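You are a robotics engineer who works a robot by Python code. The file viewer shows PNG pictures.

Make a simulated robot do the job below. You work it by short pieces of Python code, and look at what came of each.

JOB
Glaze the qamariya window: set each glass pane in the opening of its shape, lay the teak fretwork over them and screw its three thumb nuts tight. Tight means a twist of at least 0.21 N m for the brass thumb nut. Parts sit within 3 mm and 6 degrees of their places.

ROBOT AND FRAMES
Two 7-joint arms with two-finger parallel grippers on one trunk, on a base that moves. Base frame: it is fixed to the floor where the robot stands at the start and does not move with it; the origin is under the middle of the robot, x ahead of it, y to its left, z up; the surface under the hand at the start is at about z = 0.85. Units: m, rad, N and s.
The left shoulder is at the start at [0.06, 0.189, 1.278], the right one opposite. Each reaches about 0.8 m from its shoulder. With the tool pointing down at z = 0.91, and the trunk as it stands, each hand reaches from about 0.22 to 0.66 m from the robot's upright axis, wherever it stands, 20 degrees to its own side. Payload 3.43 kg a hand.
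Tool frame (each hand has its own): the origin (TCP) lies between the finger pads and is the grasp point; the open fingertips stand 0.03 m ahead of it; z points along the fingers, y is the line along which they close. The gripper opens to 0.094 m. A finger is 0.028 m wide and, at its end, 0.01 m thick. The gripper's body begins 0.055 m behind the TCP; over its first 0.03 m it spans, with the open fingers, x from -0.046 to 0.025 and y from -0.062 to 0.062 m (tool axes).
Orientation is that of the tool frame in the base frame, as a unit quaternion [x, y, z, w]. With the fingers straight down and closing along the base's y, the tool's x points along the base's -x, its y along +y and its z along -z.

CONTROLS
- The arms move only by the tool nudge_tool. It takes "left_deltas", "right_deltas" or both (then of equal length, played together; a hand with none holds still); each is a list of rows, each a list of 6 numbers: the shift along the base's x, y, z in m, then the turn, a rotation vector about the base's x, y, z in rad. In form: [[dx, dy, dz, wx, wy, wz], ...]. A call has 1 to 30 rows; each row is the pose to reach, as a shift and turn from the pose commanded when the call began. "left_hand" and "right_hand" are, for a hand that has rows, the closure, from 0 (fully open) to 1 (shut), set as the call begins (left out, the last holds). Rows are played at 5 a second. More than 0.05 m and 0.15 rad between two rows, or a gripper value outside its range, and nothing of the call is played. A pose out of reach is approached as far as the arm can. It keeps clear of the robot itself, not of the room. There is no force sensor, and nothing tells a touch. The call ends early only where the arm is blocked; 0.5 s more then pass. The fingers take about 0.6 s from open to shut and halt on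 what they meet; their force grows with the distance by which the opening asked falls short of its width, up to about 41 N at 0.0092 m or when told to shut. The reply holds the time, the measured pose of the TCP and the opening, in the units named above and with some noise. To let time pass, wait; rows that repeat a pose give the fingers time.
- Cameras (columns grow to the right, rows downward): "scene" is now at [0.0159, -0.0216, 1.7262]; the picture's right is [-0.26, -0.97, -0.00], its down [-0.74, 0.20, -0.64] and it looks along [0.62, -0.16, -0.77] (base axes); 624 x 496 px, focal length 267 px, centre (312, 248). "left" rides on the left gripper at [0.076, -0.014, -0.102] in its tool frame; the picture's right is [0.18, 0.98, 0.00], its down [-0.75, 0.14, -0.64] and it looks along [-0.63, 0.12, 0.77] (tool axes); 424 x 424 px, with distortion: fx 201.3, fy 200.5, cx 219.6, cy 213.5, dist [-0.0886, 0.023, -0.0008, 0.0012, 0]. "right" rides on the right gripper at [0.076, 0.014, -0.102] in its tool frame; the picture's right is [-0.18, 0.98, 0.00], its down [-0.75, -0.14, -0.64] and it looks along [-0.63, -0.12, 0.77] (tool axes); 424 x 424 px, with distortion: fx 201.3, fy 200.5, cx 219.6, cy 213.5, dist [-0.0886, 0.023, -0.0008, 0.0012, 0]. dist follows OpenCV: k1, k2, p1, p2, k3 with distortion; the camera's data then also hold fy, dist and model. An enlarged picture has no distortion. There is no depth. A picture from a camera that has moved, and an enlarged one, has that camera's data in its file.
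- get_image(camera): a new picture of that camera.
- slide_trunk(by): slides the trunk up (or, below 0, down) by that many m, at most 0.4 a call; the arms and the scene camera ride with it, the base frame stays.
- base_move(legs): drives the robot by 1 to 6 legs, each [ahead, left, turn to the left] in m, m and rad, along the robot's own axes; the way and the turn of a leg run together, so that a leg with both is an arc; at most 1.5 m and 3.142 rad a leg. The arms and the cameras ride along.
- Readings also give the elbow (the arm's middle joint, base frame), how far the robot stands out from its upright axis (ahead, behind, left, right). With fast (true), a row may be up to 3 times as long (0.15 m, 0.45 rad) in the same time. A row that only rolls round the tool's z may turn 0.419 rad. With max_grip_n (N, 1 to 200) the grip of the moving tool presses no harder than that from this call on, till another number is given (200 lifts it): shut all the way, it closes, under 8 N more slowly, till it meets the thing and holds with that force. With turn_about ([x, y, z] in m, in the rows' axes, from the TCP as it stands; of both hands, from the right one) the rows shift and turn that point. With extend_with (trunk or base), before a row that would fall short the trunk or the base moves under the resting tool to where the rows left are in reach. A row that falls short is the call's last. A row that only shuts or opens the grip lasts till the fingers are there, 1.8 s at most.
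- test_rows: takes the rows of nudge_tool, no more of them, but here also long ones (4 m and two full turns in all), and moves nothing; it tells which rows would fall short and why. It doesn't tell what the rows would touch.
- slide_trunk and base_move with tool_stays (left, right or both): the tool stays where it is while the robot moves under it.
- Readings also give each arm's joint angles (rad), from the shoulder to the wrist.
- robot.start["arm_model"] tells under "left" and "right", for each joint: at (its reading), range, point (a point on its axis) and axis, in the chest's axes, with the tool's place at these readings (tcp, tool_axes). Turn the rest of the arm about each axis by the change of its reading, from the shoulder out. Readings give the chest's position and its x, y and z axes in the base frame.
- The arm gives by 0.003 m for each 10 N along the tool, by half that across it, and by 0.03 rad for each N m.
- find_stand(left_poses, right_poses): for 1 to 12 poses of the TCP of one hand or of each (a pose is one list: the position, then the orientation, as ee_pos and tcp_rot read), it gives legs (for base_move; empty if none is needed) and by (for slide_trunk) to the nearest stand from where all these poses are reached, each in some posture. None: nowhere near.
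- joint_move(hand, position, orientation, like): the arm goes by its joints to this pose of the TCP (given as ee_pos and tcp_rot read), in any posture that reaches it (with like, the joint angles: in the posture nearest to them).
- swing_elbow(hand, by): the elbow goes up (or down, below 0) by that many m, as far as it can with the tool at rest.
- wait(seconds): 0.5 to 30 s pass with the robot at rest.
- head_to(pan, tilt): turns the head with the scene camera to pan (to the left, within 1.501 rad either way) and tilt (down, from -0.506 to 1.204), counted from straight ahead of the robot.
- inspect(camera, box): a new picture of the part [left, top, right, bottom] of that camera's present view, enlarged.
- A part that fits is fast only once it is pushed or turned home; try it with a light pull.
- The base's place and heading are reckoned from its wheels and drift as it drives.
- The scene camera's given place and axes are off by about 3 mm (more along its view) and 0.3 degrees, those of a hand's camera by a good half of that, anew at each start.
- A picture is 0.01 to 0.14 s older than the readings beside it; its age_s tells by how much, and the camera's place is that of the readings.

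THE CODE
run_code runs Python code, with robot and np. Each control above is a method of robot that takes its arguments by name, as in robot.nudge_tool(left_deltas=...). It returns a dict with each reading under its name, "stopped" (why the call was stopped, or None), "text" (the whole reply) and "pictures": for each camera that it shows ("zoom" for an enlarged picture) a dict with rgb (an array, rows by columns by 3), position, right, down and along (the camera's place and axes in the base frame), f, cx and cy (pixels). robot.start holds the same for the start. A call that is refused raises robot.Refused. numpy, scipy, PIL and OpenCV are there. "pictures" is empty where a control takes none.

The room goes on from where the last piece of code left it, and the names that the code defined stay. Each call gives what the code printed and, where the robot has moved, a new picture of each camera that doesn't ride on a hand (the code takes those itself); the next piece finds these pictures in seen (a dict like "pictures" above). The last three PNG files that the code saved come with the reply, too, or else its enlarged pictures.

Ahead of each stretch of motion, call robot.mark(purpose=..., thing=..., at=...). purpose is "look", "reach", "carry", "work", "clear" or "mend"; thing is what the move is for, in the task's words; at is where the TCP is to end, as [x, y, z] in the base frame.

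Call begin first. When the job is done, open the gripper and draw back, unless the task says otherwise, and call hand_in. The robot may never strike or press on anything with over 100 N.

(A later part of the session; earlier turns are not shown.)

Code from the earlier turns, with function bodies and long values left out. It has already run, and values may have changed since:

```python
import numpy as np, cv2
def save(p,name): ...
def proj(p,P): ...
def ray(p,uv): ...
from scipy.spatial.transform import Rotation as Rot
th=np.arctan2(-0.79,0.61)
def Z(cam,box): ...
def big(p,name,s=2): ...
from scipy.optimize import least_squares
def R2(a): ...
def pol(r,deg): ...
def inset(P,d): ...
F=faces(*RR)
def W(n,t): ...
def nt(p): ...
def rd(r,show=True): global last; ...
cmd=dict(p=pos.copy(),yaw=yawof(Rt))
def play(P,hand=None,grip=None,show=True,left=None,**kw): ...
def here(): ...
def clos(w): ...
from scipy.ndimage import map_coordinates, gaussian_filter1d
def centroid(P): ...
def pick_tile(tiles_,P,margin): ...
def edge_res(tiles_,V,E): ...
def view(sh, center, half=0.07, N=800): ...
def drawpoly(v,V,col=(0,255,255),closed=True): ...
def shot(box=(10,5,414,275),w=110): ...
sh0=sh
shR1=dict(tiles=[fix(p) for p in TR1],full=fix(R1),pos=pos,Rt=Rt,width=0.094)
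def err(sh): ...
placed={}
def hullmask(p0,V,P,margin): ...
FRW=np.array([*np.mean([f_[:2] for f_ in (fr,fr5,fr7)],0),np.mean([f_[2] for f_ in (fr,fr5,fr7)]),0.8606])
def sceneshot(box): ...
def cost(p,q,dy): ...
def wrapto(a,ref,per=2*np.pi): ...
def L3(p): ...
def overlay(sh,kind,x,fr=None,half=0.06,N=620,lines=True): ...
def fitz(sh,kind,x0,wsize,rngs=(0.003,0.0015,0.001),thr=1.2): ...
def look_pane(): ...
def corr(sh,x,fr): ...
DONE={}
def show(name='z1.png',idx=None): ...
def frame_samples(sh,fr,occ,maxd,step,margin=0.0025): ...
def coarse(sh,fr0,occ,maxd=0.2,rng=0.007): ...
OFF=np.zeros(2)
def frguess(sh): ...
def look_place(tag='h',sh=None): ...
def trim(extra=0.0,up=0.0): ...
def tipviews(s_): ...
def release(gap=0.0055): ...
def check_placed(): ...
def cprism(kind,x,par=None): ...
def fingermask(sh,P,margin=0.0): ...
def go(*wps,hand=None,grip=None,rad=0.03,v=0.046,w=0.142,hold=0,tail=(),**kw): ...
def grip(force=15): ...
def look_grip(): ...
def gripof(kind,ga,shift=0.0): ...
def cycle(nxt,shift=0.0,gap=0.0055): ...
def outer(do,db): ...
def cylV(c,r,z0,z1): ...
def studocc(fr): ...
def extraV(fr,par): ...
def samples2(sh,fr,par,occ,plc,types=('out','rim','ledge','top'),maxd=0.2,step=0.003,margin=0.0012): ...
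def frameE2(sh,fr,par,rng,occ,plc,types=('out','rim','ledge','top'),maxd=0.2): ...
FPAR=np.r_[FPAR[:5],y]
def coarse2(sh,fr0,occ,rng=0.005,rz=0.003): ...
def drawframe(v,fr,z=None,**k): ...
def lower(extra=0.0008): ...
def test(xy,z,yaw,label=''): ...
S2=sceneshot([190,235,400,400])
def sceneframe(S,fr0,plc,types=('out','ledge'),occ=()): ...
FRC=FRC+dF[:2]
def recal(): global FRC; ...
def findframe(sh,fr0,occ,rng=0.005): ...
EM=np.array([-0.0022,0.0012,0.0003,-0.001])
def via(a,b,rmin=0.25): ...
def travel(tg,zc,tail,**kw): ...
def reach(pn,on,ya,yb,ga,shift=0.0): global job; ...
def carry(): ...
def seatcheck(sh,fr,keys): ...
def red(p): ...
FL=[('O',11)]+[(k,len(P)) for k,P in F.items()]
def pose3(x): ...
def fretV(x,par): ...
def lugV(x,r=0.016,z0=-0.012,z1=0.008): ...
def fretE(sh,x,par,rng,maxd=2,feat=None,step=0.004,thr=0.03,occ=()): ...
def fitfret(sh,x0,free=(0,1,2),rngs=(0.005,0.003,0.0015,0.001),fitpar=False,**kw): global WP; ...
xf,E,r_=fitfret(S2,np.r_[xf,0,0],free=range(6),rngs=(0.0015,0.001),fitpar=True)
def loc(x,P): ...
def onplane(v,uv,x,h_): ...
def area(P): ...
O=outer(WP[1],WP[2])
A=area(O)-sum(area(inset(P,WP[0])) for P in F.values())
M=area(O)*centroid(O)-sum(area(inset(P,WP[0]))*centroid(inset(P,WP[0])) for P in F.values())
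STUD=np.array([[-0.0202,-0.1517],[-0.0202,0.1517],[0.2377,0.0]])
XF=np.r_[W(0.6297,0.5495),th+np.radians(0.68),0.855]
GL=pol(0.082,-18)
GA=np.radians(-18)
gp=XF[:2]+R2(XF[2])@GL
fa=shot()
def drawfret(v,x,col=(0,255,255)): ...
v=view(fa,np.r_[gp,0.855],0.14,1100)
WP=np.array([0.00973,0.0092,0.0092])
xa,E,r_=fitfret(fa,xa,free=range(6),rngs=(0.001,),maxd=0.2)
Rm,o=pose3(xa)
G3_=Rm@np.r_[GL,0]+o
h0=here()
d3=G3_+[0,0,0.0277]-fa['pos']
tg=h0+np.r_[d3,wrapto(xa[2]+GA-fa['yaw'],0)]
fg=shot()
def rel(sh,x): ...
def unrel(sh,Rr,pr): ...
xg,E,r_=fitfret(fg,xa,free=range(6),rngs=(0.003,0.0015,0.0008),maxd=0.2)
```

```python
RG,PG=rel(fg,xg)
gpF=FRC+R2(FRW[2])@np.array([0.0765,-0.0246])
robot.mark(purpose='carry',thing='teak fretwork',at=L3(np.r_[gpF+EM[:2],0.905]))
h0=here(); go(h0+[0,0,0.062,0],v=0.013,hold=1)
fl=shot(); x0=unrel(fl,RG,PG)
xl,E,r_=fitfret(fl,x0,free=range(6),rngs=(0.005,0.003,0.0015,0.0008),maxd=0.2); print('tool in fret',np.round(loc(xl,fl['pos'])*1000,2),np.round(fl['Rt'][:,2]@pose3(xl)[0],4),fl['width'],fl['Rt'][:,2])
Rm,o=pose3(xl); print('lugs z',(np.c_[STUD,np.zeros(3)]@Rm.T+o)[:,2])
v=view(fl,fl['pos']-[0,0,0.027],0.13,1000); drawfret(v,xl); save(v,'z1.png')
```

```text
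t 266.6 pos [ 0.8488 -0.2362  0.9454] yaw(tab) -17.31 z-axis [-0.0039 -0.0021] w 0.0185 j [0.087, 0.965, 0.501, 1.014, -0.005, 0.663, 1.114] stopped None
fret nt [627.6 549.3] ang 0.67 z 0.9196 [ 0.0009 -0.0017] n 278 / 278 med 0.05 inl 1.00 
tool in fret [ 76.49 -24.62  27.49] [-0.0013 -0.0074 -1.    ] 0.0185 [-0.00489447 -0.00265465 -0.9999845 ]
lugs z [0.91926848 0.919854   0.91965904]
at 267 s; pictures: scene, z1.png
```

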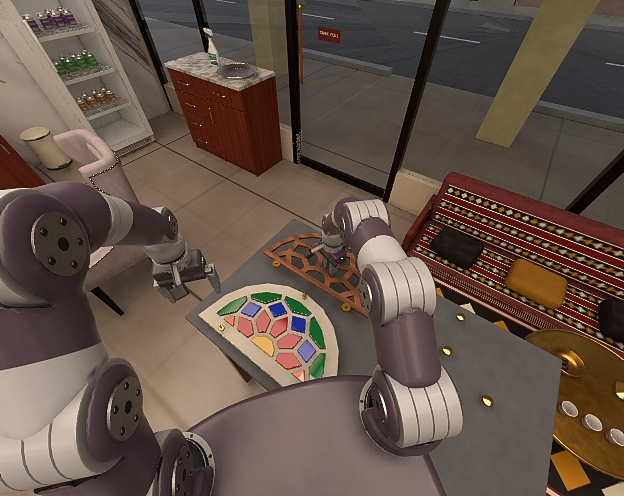

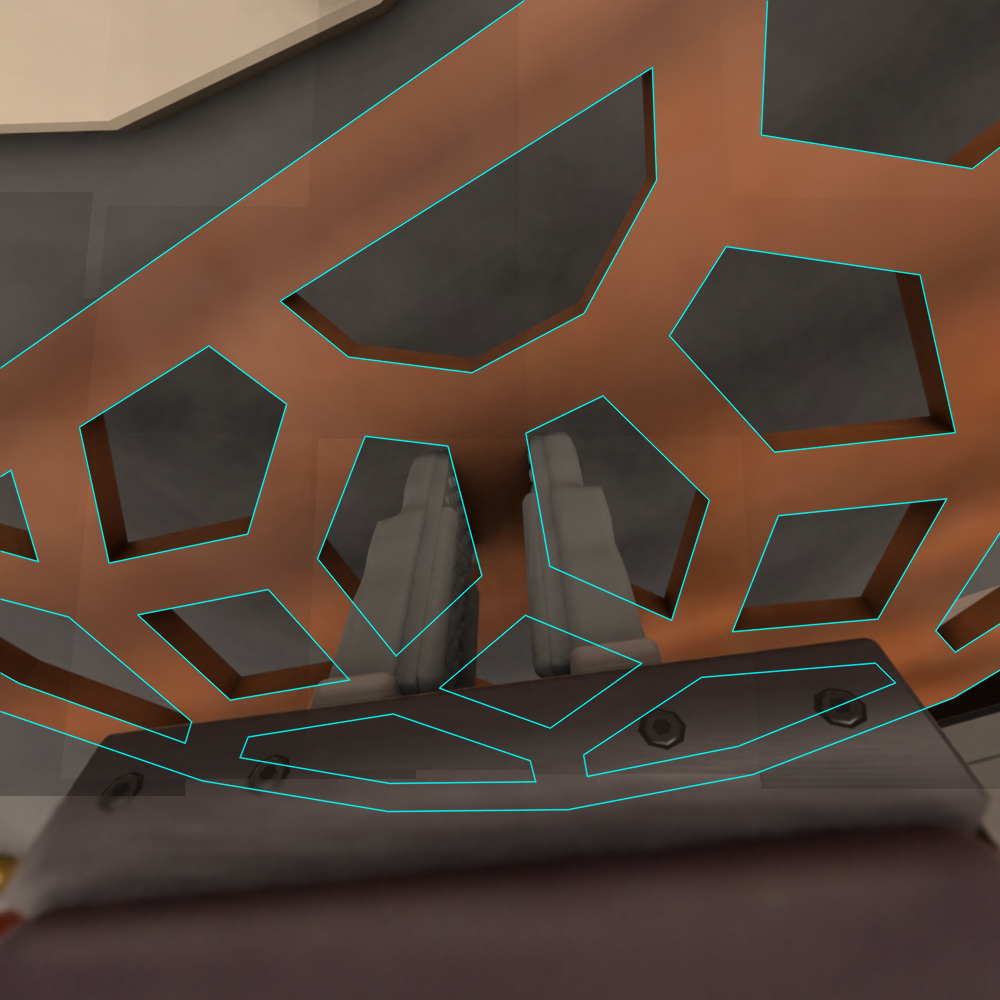

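```python
RG,PG=rel(fl,xl); FRW[2]=th+np.radians(0.63); FRW[3]=0.8612; h0=here()
tg=np.r_[FRC+R2(h0[3])@OFF+R2(FRW[2])@np.array([0.07649,-0.02461]),h0[2]-0.011,h0[3]]
print(robot.test_rows(right_deltas=[[*map(float,tg[:3]-h0[:3]),0,0,0],[*map(float,tg[:2]-h0[:2]),-0.045,0,0,0]])['text'])
go(np.r_[tg[:2],h0[2],tg[3]],tg,v=0.03,rad=0.02,tail=(0.003,0.001),hold=1)
fh=shot(); print(np.round(err(fh)*1000,1)); xh=unrel(fh,RG,PG)
v=view(fh,fh['pos']-[0,0,0.027],0.15,1200); raw=v['rgb'].copy(); drawfret(v,xh); drawframe(v,frguess(fh)); save(v,'z1.png')
Lp=robot.get_image(camera='left')['pictures']['left']; big(Lp,'z2.png',2)
```

```text
every row is in reach
t 269.7 pos [ 0.6749 -0.0144  0.9346] yaw(tab) -17.31 z-axis [-0.0051 -0.0038] w 0.0185 j [-0.517, 0.604, 0.808, 1.473, -0.003, 0.258, 1.719] stopped None
[-0.7 -0.  -1.2 -1.8]
at 270 s; pictures: scene, z1.png, z2.png
```

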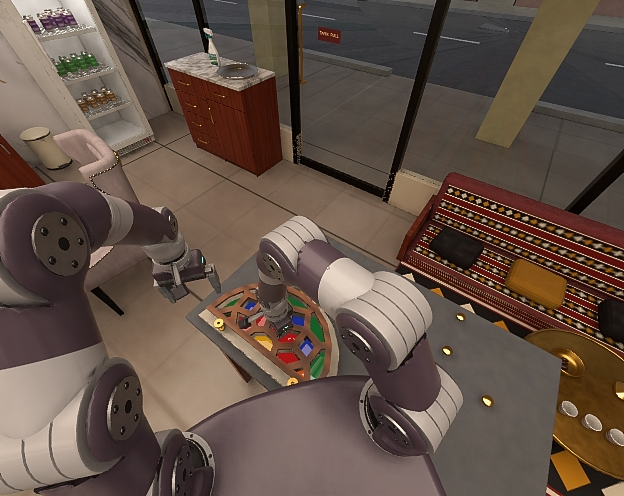

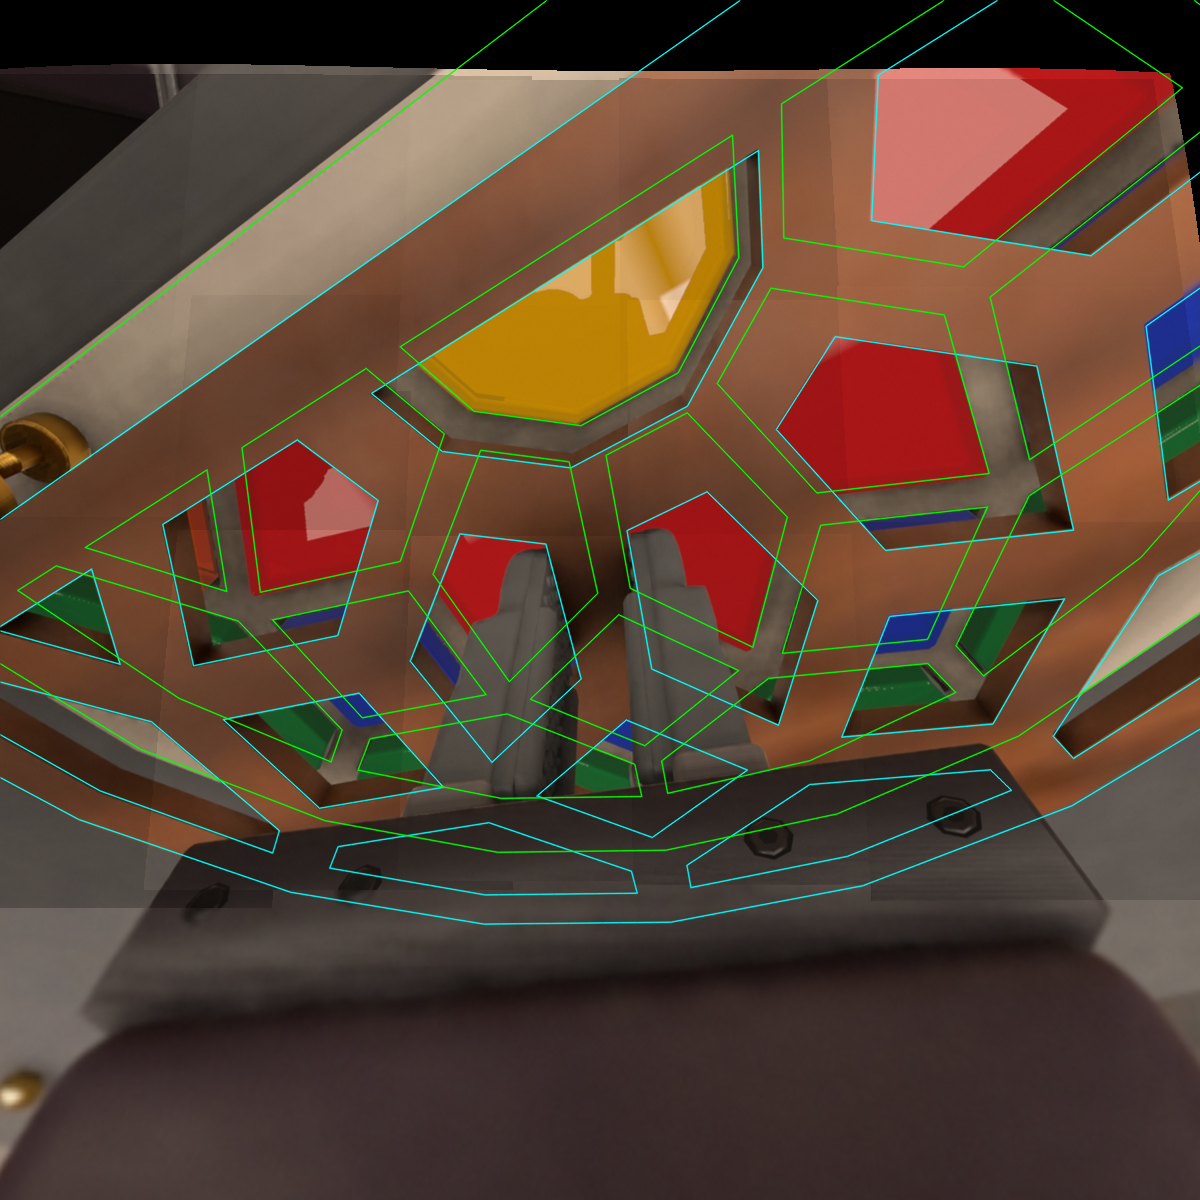

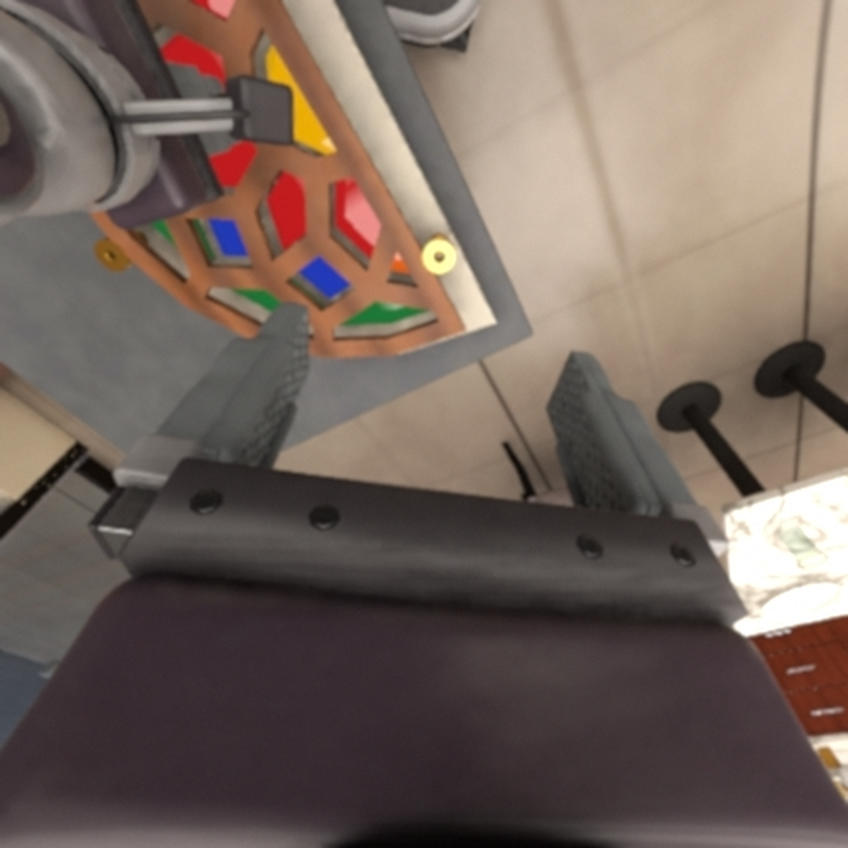

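```python
from matplotlib.path import Path as MPath
```

```text
Traceback (most recent call last):
  File "code79", line 2, in <module>
    from matplotlib.path import Path as MPath
ModuleNotFoundError: No module named 'matplotlib'
at 270 s; pictures: none, as the robot has not moved
```

```python
def inconv(P,Q):  # signed distance inside convex CCW polygon
    E=np.roll(P,-1,0)-P; N=np.stack([-E[:,1],E[:,0]],1)/np.linalg.norm(E,axis=1)[:,None]; return (Q@N.T-(P*N).sum(1)).min(1)
FO=[inset(P,WP[0]) for P in F.values()]; FOUT=outer(WP[1],WP[2])
def fretmask(cam,x,P,margin=0.001):
    c0=loc(x,cam); Q=loc(x,P); d=Q-c0; pts=[(c0+d*((h_-c0[2])/d[:,2])[:,None])[:,:2] for h_ in (0,-0.008)]
    free=np.all([inconv(FOUT,q)<-margin for q in pts],0)
    for O in FO: free|=np.all([inconv(O,q)>margin for q in pts],0)
    for c_ in STUD: free&=np.all([np.linalg.norm(q-c_,axis=1)>0.0155+margin for q in pts],0)
    return ~free
def gprof(tiles_,P,N,S,mode):
    ti=pick_tile(tiles_,P,8); G=np.zeros((len(P),len(S)))
    for j in range(len(P)):
        p=tiles_[ti[j]]
        if 'lg' not in p: p['lg']=np.log(cv2.GaussianBlur(p['rgb'].astype(np.float32),(0,0),0.6)+12)
        uv,d=proj(p,P[j]+S[:,None]*N[j]); pr=np.stack([map_coordinates(p['lg'][...,c_],[uv[:,1],uv[:,0]],order=1,mode='nearest') for c_ in range(3)],1)
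        px=np.linalg.norm(uv[1]-uv[0]); g=gaussian_filter1d(pr,0.8/px,axis=0,order=1)/px
        G[j]=np.linalg.norm(g,axis=1) if mode=='mag' else np.maximum(-g.mean(1),0)*1.7
    return G,ti
def findedges(tiles_,V,ia,ib,u,N,rng,mode,thr):
    P=V[ia]+(V[ib]-V[ia])*u[:,None]; S=np.arange(-rng-0.001,rng+0.001,0.00005); G,ti=gprof(tiles_,P,N,S,mode); out=[]
    for j in range(len(P)):
        g=np.where(abs(S)<=rng,G[j]*(1-0.5*(S/rng)**2),0); m=np.argmax(g)
        while 0<m<len(S)-1 and max(G[j,m-1],G[j,m+1])>G[j,m]: m+=1 if G[j,m+1]>G[j,m-1] else -1
        if G[j,m]<thr or abs(S[m])>rng: continue
        p=tiles_[ti[j]]; Q=P[j]+S[m]*N[j]; (uv,u2_,u3),d=proj(p,np.array([Q,Q+(V[ib[j]]-V[ia[j]])*1e-3,Q+N[j]*1e-3])); tg=(u2_-uv)/np.linalg.norm(u2_-uv); nn=np.array([tg[1],-tg[0]]); nn*=np.sign((u3-uv)@nn)
        out.append((ia[j],ib[j],u[j],ti[j],uv,nn,p['f']/d[0]))
    E={k:np.array([e[i] for e in out]) for i,k in enumerate(('ia','ib','u','ti','q','n','sc'))}; E['tot']=len(P); return E
def fretsamples(sh,x,occ):
    V=fretV(x,WP); rows=[]; i0=0
    for k,n in FL:
        for a in range(n):
            A,B=V[i0+a],V[i0+(a+1)%n]; L_=np.linalg.norm(B-A); e=(B-A)/L_; nn=np.array([-e[1],e[0],0])
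            for s_ in np.arange(0.004,L_-0.0039,0.004): rows.append((i0+a,i0+(a+1)%n,s_/L_,A+e*s_,nn))
        i0+=n
    ia,ib,u,P,N=[np.array([r_[i] for r_ in rows]) for i in range(5)]
    m=fingermask(sh,P,0.002) if 'pos' in sh else np.zeros(len(P),bool)
    for O in lugV(x,0.016,-0.009,0.002)+list(occ): m|=hullmask(sh['tiles'][0],O,P,0.002)
    m|=pick_tile(sh['tiles'],P,8)<0
    if 'block' in sh: m|=sh['block'](P)
    return (V,*[a[~m] for a in (ia,ib,u,P,N)])
def fitfret2(sh,x0,occ=(),rng=0.005):
    x=np.array(x0,float)
    if rng:
        V,ia,ib,u,P,N=fretsamples(sh,x,occ); S=np.arange(-0.012,0.012,0.0001); G,_=gprof(sh['tiles'],P,N,S,'mag'); G=np.minimum(G,0.2)
        g=np.arange(-rng,rng+1e-6,0.0003); DX,DY=[a.ravel() for a in np.meshgrid(g,g)]; cam=sh['tiles'][0]['position']; sl=((cam-P)*N).sum(1)/(cam[2]-P[:,2]); best=(-1,)
        for dz in np.arange(-0.004,0.0041,0.001):
            idx=np.round((DX[:,None]*N[:,0]+DY[:,None]*N[:,1]-dz*sl-S[0])/0.0001).astype(int).clip(0,len(S)-1); sc=G[np.arange(len(P)),idx].mean(1); i=np.argmax(sc)
            if sc[i]>best[0]: best=(sc[i],DX[i],DY[i],dz)
        x[[0,1,3]]+=best[1:]
    for rg in (0.0012,0.0008,0.0006):
        V,ia,ib,u,P,N=fretsamples(sh,x,occ); E=findedges(sh['tiles'],V,ia,ib,u,N,rg,'mag',0.05)
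        s=least_squares(lambda y:edge_res(sh['tiles'],fretV(y,WP),E),x,loss='cauchy',f_scale=0.15,x_scale=np.array([1,1,10,1,10,10])*1e-3); x=s.x
    print('fret',np.round(nt(x)*1000,1),'ang %.2f'%np.degrees(x[2]-th),'z %.4f'%x[3],np.round(x[4:],4),len(s.fun),'/',E['tot'],'med %.2f inl %.2f'%(np.median(abs(s.fun)),np.mean(abs(s.fun)<0.3))); return x
def compose(x,r_):
    Rm,o=pose3(x); R2_,o2=pose3(r_); return unrel(dict(Rt=Rm,pos=o),R2_,o2)
def frameE3(sh,xf_,fr,rng,occ):
    V,ia,ib,u,P,N,ty=samples2(sh,fr,FPAR,occ,list(placed),('out','rim','top'),maxd=2,step=0.002)
    m=fretmask(sh['tiles'][0]['position'],xf_,P,0.0012)
    if 'block' in sh: m|=sh['block'](P)
    if rng>0.0006: m|=ty!='out'
    return findedges(sh['tiles'],V,ia[~m],ib[~m],u[~m],N[~m],rng,'lum',0.02)
def armocc():
    p=np.array(last['right_ee_pos']); return [cylV(p,0.035,p[2]-0.03,p[2]+0.06),cylV(p,0.085,p[2]+0.045,p[2]+0.13),cylV(p,0.06,p[2]+0.13,p[2]+0.3),cylV(p[:2]-0.08*np.array([np.cos(cmd['yaw']),np.sin(cmd['yaw'])]),0.04,p[2]+0.08,p[2]+0.14)]
def leftshot():
    ps=[Z('left',[l,t,l+72,t+72]) for l in (5,65,125,185) for t in (0,58,116)]; return dict(tiles=ps,full=robot.get_image(camera='left')['pictures']['left'])
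def relfit(views,r0,rngs=(0.003,0.0015,0.0005,0.0004)):
    r_=np.array(r0,float)
    for rg in rngs:
        Es=[frameE3(s_,x_,compose(x_,r_),rg,oc) for s_,x_,oc in views]
        fs=lambda y:[edge_res(s_['tiles'],extraV(compose(x_,y),FPAR),E) if len(E['u']) else np.zeros(0) for (s_,x_,oc),E in zip(views,Es)]
        s=least_squares(lambda y:np.r_[np.concatenate(fs(y)),y[4:]*50],r_,loss='cauchy',f_scale=max(0.15,rg*150),x_scale=np.array([1,1,10,1,10,10])*1e-3); r_=s.x
    print('rel',np.round(r_*[1000,1000,57.3,1000,1000,1000],2),[(len(e),E['tot'],round(float(np.median(abs(e))),2)) for e,E in zip(fs(r_),Es) if len(e)])
    Rm,o=pose3(r_); print('stud tips in fret frame minus holes',np.round((np.c_[STUD,np.full(3,0.0335)]@Rm.T+o-np.c_[STUD,np.full(3,-0.008)])*1000,2).tolist()); return r_
xh=fitfret2(fh,unrel(fh,RG,PG),rng=0); print('tool in fret',np.round(loc(xh,fh['pos'])*1000,2))
LS=leftshot(); occ=armocc(); xL=fitfret2(LS,xh,occ)
SC=sceneshot([190,270,345,400]); 
xS=fitfret2(SC,xh+np.r_[W(-0.0035,0.0025),-0.005,0,0.002,0],occ)
fg_=frguess(fh); r0=np.r_[R2(-xh[2])@(fg_[:2]-xh[:2]),fg_[2]-xh[2],fg_[3]-xh[3],0,0]; print(np.round(r0*1000,1))
views=[(fh,xh,[]),(LS,xL,occ),(SC,xS,occ)]
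rr=relfit(views,r0)
ims=[]
for s_,x_,oc in views[1:]:
    v=view(s_,[x_[0]+0.08,x_[1]+0.02,x_[3]],0.17,900); drawfret(v,x_); drawframe(v,compose(x_,rr)); ims.append(v['rgb'])
save(dict(rgb=np.hstack(ims)),'z1.png')
```

```text
fret [348.2 547.6] ang 0.90 z 0.9073 [-0.0011  0.0011] 303 / 304 med 0.06 inl 1.00
tool in fret [ 76.38 -24.72  27.56]
fret [351.6 548.2] ang 0.82 z 0.9089 [-0.0062 -0.001 ] 305 / 347 med 0.06 inl 0.98
fret [344.4 550.5] ang 0.57 z 0.9059 [0.0001 0.0002] 431 / 486 med 0.08 inl 0.94
[  0.    0.3  -5.3 -47.4   0.    0. ]
rel [ -1.28  -0.67  -0.16 -46.2    5.16  -1.54] [(137, 176, 0.07), (230, 248, 0.15), (369, 516, 0.06)]
stud tips in fret frame minus holes [[-1.77, -0.78, -5.51], [-0.9, -0.79, -3.95], [-1.33, -1.53, -4.34]]
at 270 s; pictures: z1.png
```

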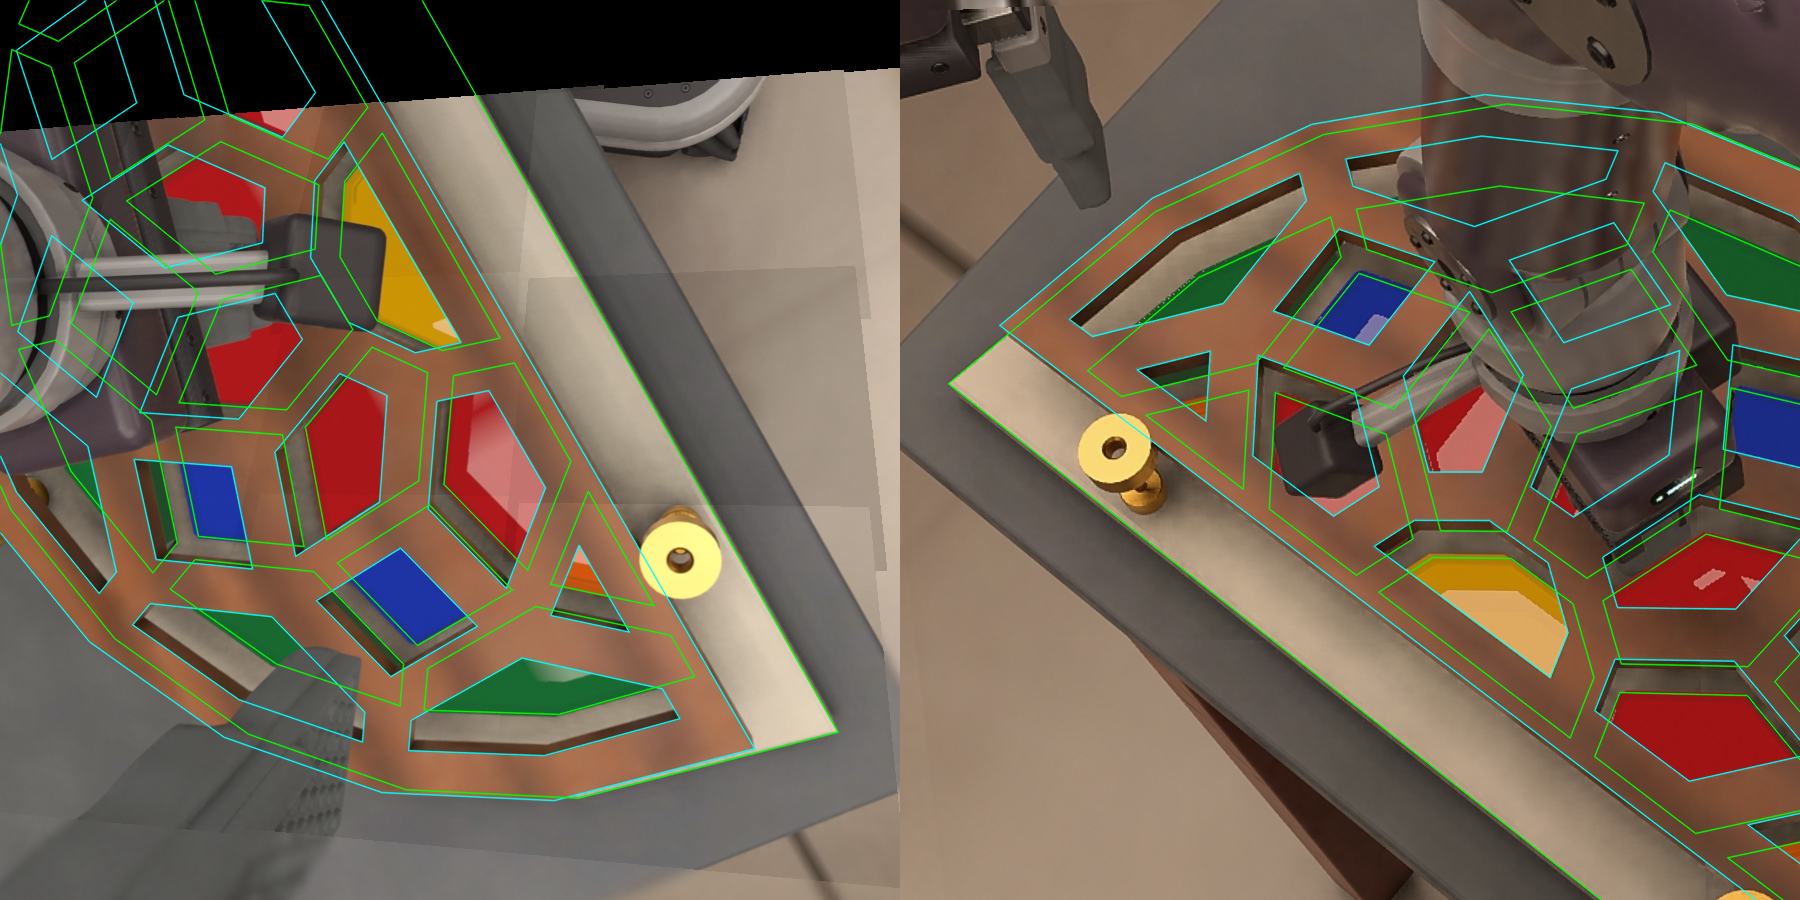

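```python
def fretcorr(x,r_):
    # tool shift that brings the fretwork onto the frame
    tl=loc(x,fh_['pos'])[:2]; Rm,o=pose3(r_); tips=np.c_[STUD,np.full(3,0.025)]@Rm.T+o; sh_=(tips[:,:2]-STUD).mean(0); c0=STUD.mean(0)
    d=sh_+(R2(r_[2])-np.eye(2))@(tl-c0); return np.r_[R2(x[2])@d,0,r_[2]]
fh_=fh; cr=fretcorr(xh,rr)*0.95; print(cr*1000); h0=here()
play(np.array([h0+cr*a+[0,0,-b,0] for a,b in ((0.8,0.0005),(1,0.002),(1,0.004),(1,0.0065),(1,0.0085),(1,0.0095),(1,0.0095))]))
def measure_all(r0,dz):
    global fh_,xh,xL,xS,LS,SC
    fh_=shot(); print(np.round(err(fh_)*1000,1)); xh=fitfret2(fh_,unrel(fh_,RG,PG),rng=0.001); print('tool in fret',np.round(loc(xh,fh_['pos'])*1000,2),np.round(fh_['Rt'][:,2]@pose3(xh)[0],4))
    occ=armocc(); LS=leftshot(); xL=fitfret2(LS,xL+[0,0,0,dz,0,0],occ); SC=sceneshot([190,270,345,400]); xS=fitfret2(SC,xS+[0,0,0,dz,0,0],occ)
    return relfit([(fh_,xh,[]),(LS,xL,occ),(SC,xS,occ)],r0)
rr2=measure_all(np.r_[0,0,0,rr[3]+0.0095,rr[4:]],-0.0095)
def lugviews():
    ims=[]
    for s_,x_,i in ((LS,xL,1),(SC,xS,1),(LS,xL,2),(SC,xS,0)):
        Rm,o=pose3(x_); ims.append(view(s_,Rm@np.r_[STUD[i],-0.005]+o,0.028,450)['rgb'])
    save(dict(rgb=np.hstack(ims)),'z1.png')
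lugviews()
```

```text
[-1.58050743  0.42837286  0.         -2.71676043]
t 271.4 pos [ 0.6733 -0.0155  0.926 ] yaw(tab) -17.31 z-axis [-0.0023 -0.0033] w 0.0185 j [-0.522, 0.63, 0.815, 1.459, -0.003, 0.241, 1.726] stopped None
[-1.7  0.4 -0.8 -1.9]
fret [346.1 546.3] ang 0.74 z 0.8981 [-0.0021  0.0007] 303 / 304 med 0.06 inl 1.00
tool in fret [ 76.42 -24.71  27.54] [-4.0e-04 -4.4e-03 -1.0e+00]
fret [350.  547.2] ang 0.75 z 0.8997 [-0.0071  0.0017] 312 / 352 med 0.09 inl 0.95
fret [342.8 549.6] ang 0.50 z 0.8964 [0.0007 0.0004] 425 / 488 med 0.10 inl 0.89
rel [  0.4    0.18  -0.12 -36.54   4.56  -1.77] [(76, 90, 0.01), (201, 267, 0.05), (361, 524, 0.03)]
stud tips in fret frame minus holes [[0.03, 0.07, 4.24], [0.65, 0.07, 5.62], [0.34, -0.46, 5.38]]
at 271 s; pictures: scene, z1.png
```

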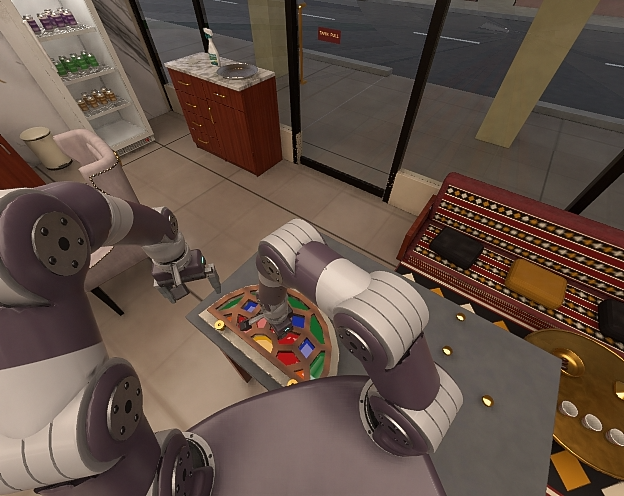

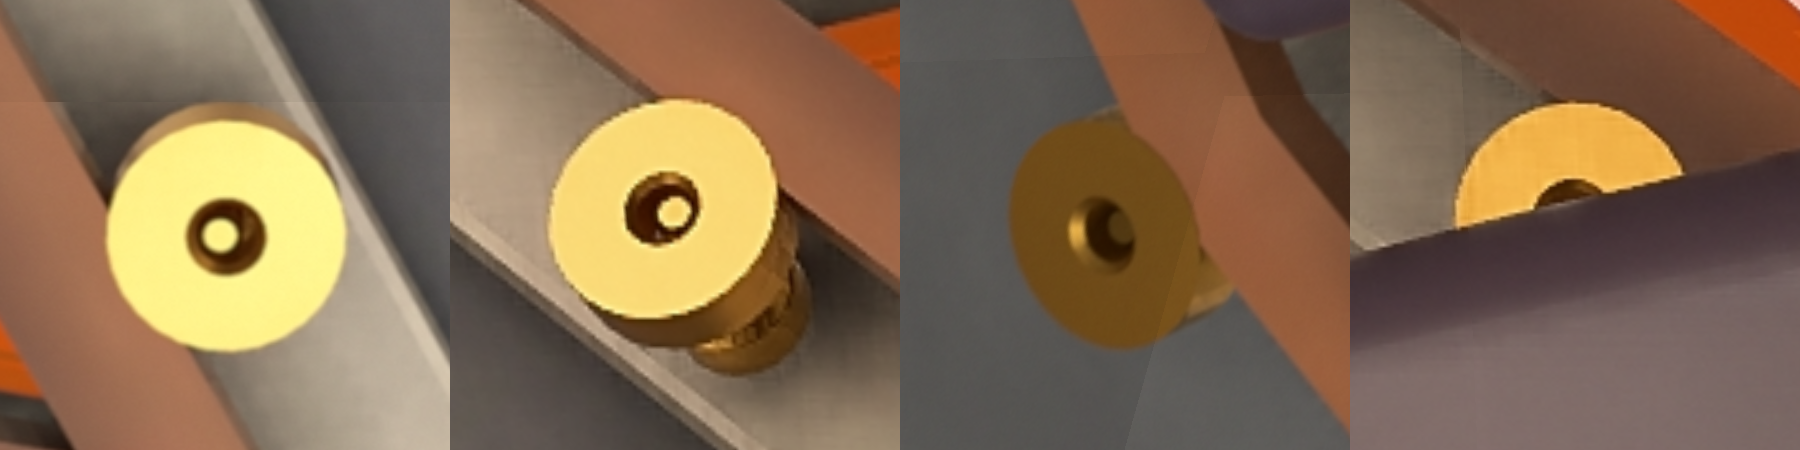

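```python
h0=here(); cr=fretcorr(xh,rr2)*0.6
go(h0+cr+[0,0,-0.0194,0],v=0.006,tail=(0.001,),hold=1)
rr3=measure_all(np.r_[0,0,0,-0.0172,0.002,0],-0.0193); lugviews()
```

```text
t 273.0 pos [ 0.6737 -0.0146  0.9088] yaw(tab) -17.31 z-axis [ 0.0005 -0.0028] w 0.0185 j [-0.52, 0.688, 0.82, 1.419, -0.005, 0.216, 1.724] stopped None
[-0.8  0.7  0.   0.5]
fret [346.5 547.2] ang 0.81 z 0.8800 [ 0.0037 -0.0007] 304 / 304 med 0.06 inl 1.00
tool in fret [ 76.34 -24.72  27.51] [ 0.0017 -0.0044 -1.    ]
fret [350.2 547.6] ang 0.82 z 0.8825 [-0.0012  0.0007] 316 / 348 med 0.10 inl 0.91
fret [342.8 550. ] ang 0.55 z 0.8794 [ 0.005  -0.0007] 425 / 486 med 0.09 inl 0.95
rel [  0.37  -0.36  -0.17 -19.49   1.72  -1.96] [(67, 67, 0.0), (288, 312, 0.05), (326, 527, 0.05)]
stud tips in fret frame minus holes [[-0.14, -0.36, 21.71], [0.75, -0.36, 22.23], [0.3, -1.11, 22.48]]
at 273 s; pictures: scene, z1.png
```

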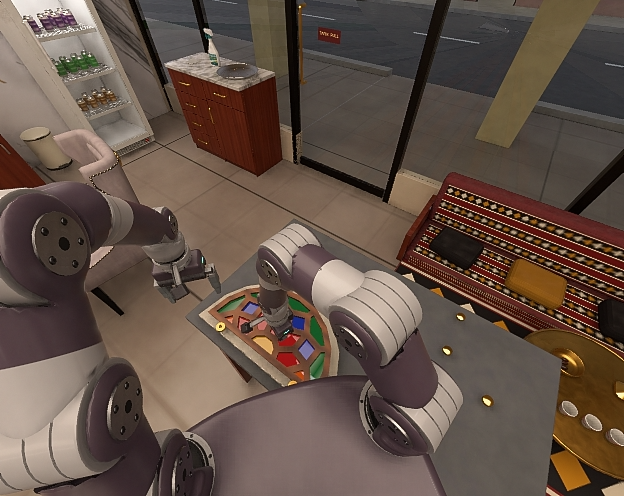

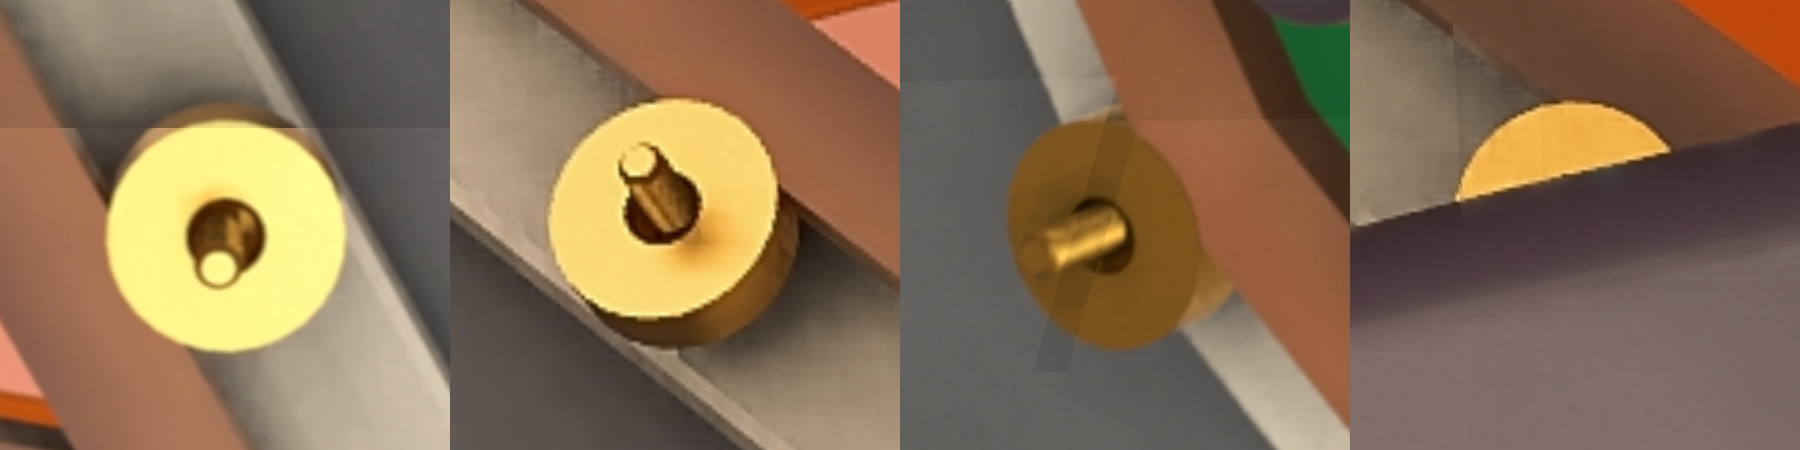

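```python
robot.mark(purpose='clear',thing='teak fretwork',at=L3(np.r_[here()[:2]+EM[:2],0.96]))
play(here()[None],hand=clos(0.03))
fh_=shot(); xh=fitfret2(fh_,unrel(fh_,RG,PG),rng=0.002); print('tool in fret',np.round(loc(xh,fh_['pos'])*1000,2))
occ=armocc(); LS=leftshot(); xL=fitfret2(LS,xL,occ); SC=sceneshot([190,270,345,400]); xS=fitfret2(SC,xS,occ)
rr4=relfit([(fh_,xh,[]),(LS,xL,occ),(SC,xS,occ)],rr3)
# wall thickness of the fretwork from the hover picture over the table
V,ia,ib,u,P,N=fretsamples(fa,xa,()); cam=fa['full']['position']; sl=((cam-P)*N).sum(1)/(cam[2]-P[:,2]); k=(sl>0.35)&(sl<0.8)
S=np.arange(0.0012,0.011,0.00005); G,_=gprof(fa['tiles'],P[k],N[k],S,'mag'); s_=S[np.argmax(G,1)]; H=cam[2]-P[k][:,2]; dep=s_*H/(sl[k]*H-s_); print('wood thickness',np.percentile(dep,[25,50,75])*1000)
ims=[]
for s_,f_,i in ((DONE['G3']['sh_h'],DONE['G3']['fr_h'],2),(fh0:=fh,compose(unrel(fh,RG,PG),rr),0)):
    Rm,o=pose3(f_); v=view(s_,Rm@np.r_[STUD[i],0.012]+o,0.02,700)
    for z0,col in ((0.0011,(0,255,255)),(0.0095,(0,255,0))): drawpoly(v,cylV(STUD[i],0.009,z0,0)[:16]@Rm.T+o,col)
    ims.append(v['rgb'])
save(dict(rgb=np.hstack(ims)),'z1.png')
save(view(fh_,fh_['pos']-[0,0,0.027],0.15,1200),'z2.png')
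```

```text
t 273.6 pos [ 0.6745 -0.0146  0.9057] yaw(tab) -17.31 z-axis [-0.0039 -0.0021] w 0.0298 j [-0.52, 0.693, 0.819, 1.414, -0.005, 0.218, 1.724] stopped None
fret [347.2 546.6] ang 0.83 z 0.8821 [ 0.0027 -0.0004] 308 / 308 med 0.06 inl 0.98
tool in fret [ 76.42 -24.76  25.46]
fret [350.2 547.8] ang 0.80 z 0.8826 [-0.0007  0.0009] 316 / 348 med 0.10 inl 0.90
fret [342.9 550.2] ang 0.52 z 0.8792 [ 0.0046 -0.0009] 422 / 486 med 0.09 inl 0.94
rel [  0.43  -0.4   -0.14 -19.52   2.07  -2.17] [(66, 66, 0.0), (288, 312, 0.05), (321, 527, 0.05)]
stud tips in fret frame minus holes [[-0.02, -0.42, 21.62], [0.73, -0.42, 22.25], [0.35, -1.06, 22.49]]
wood thickness [9.61537466 9.66049931 9.7453646 ]
at 274 s; pictures: scene, z1.png, z2.png
```

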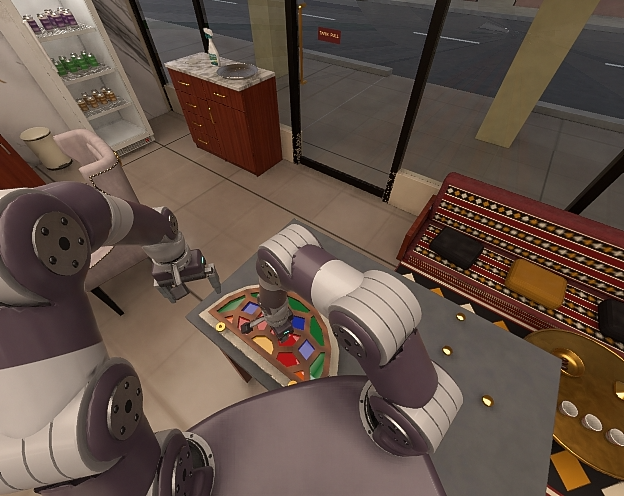

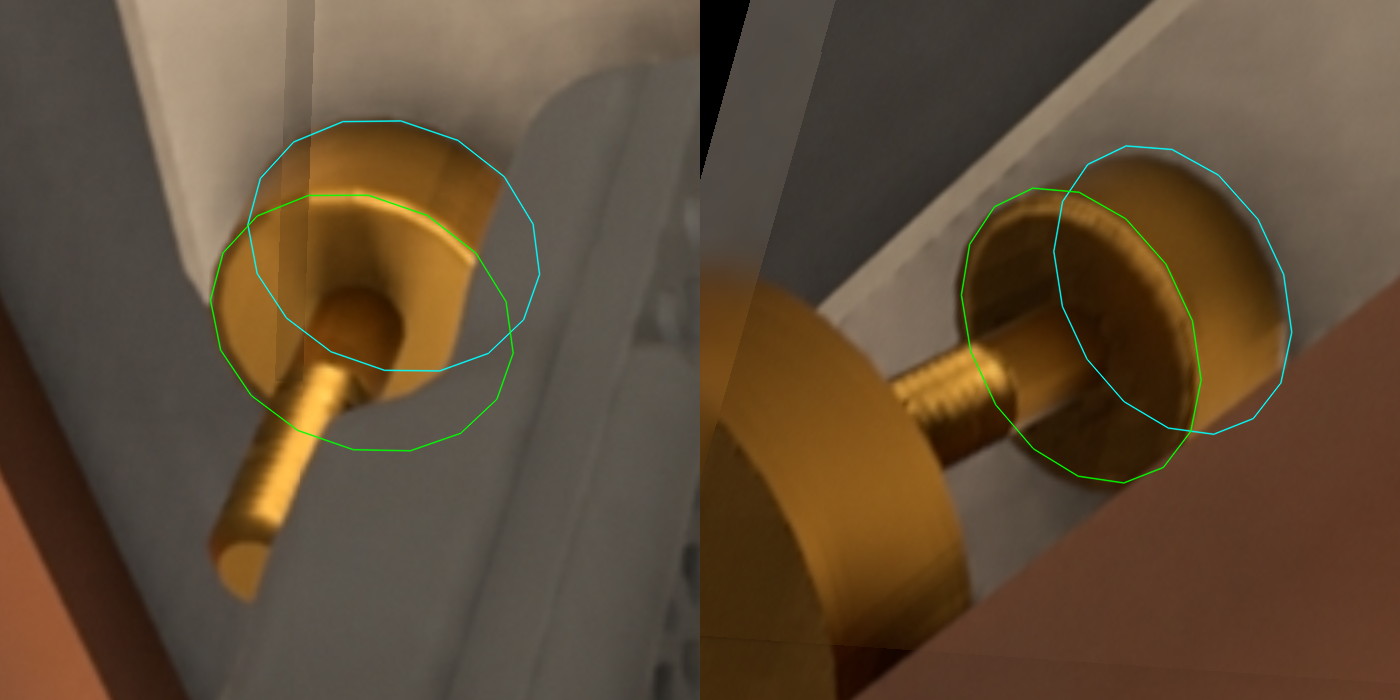

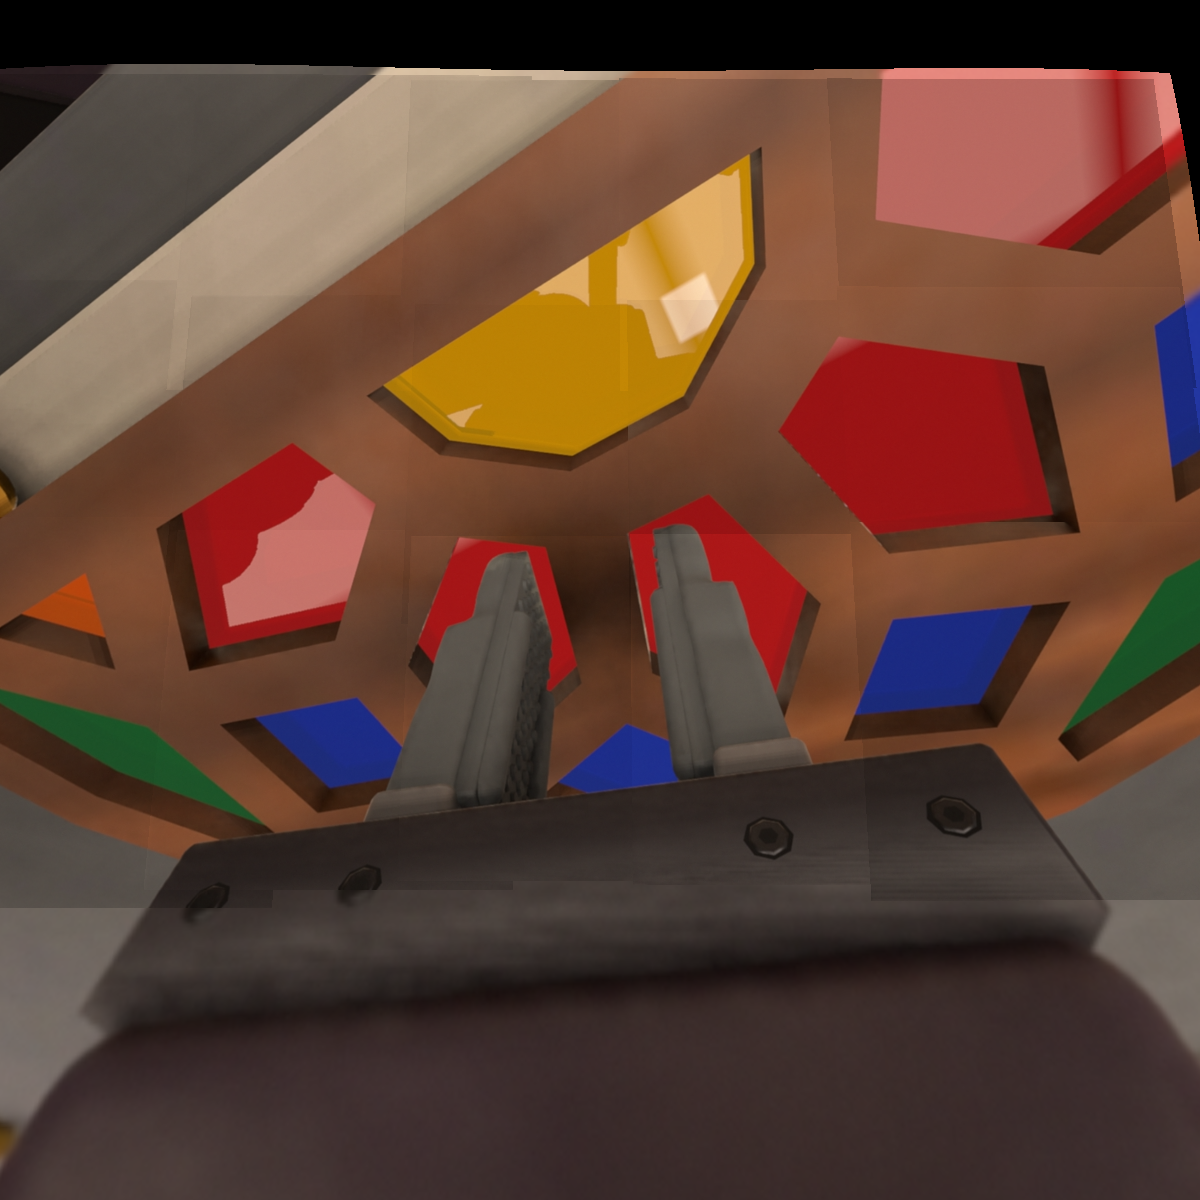

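```python
NUT={'N1':W(0.838,0.076),'N2':W(0.700,0.075),'N3':W(0.628,-0.064)}
SN=sceneshot([435,300,510,415])
ims=[]
for s_,k in ((DONE['G2']['sh_a'],'N3'),(DONE['G2']['sh_a'],'N2'),(DONE['G4']['sh_a'],'N2'),(sh0,'N2'),(shR1,'N2'),(DONE['T1']['sh_a'],'N2'),(SN,'N1'),(SN,'N3')):
    v=view(s_,np.r_[NUT[k],0.858],0.03,450); ims.append(v['rgb'])
save(dict(rgb=np.vstack([np.hstack(ims[:4]),np.hstack(ims[4:])])),'z1.png')
```

```text
at 274 s; pictures: z1.png
```

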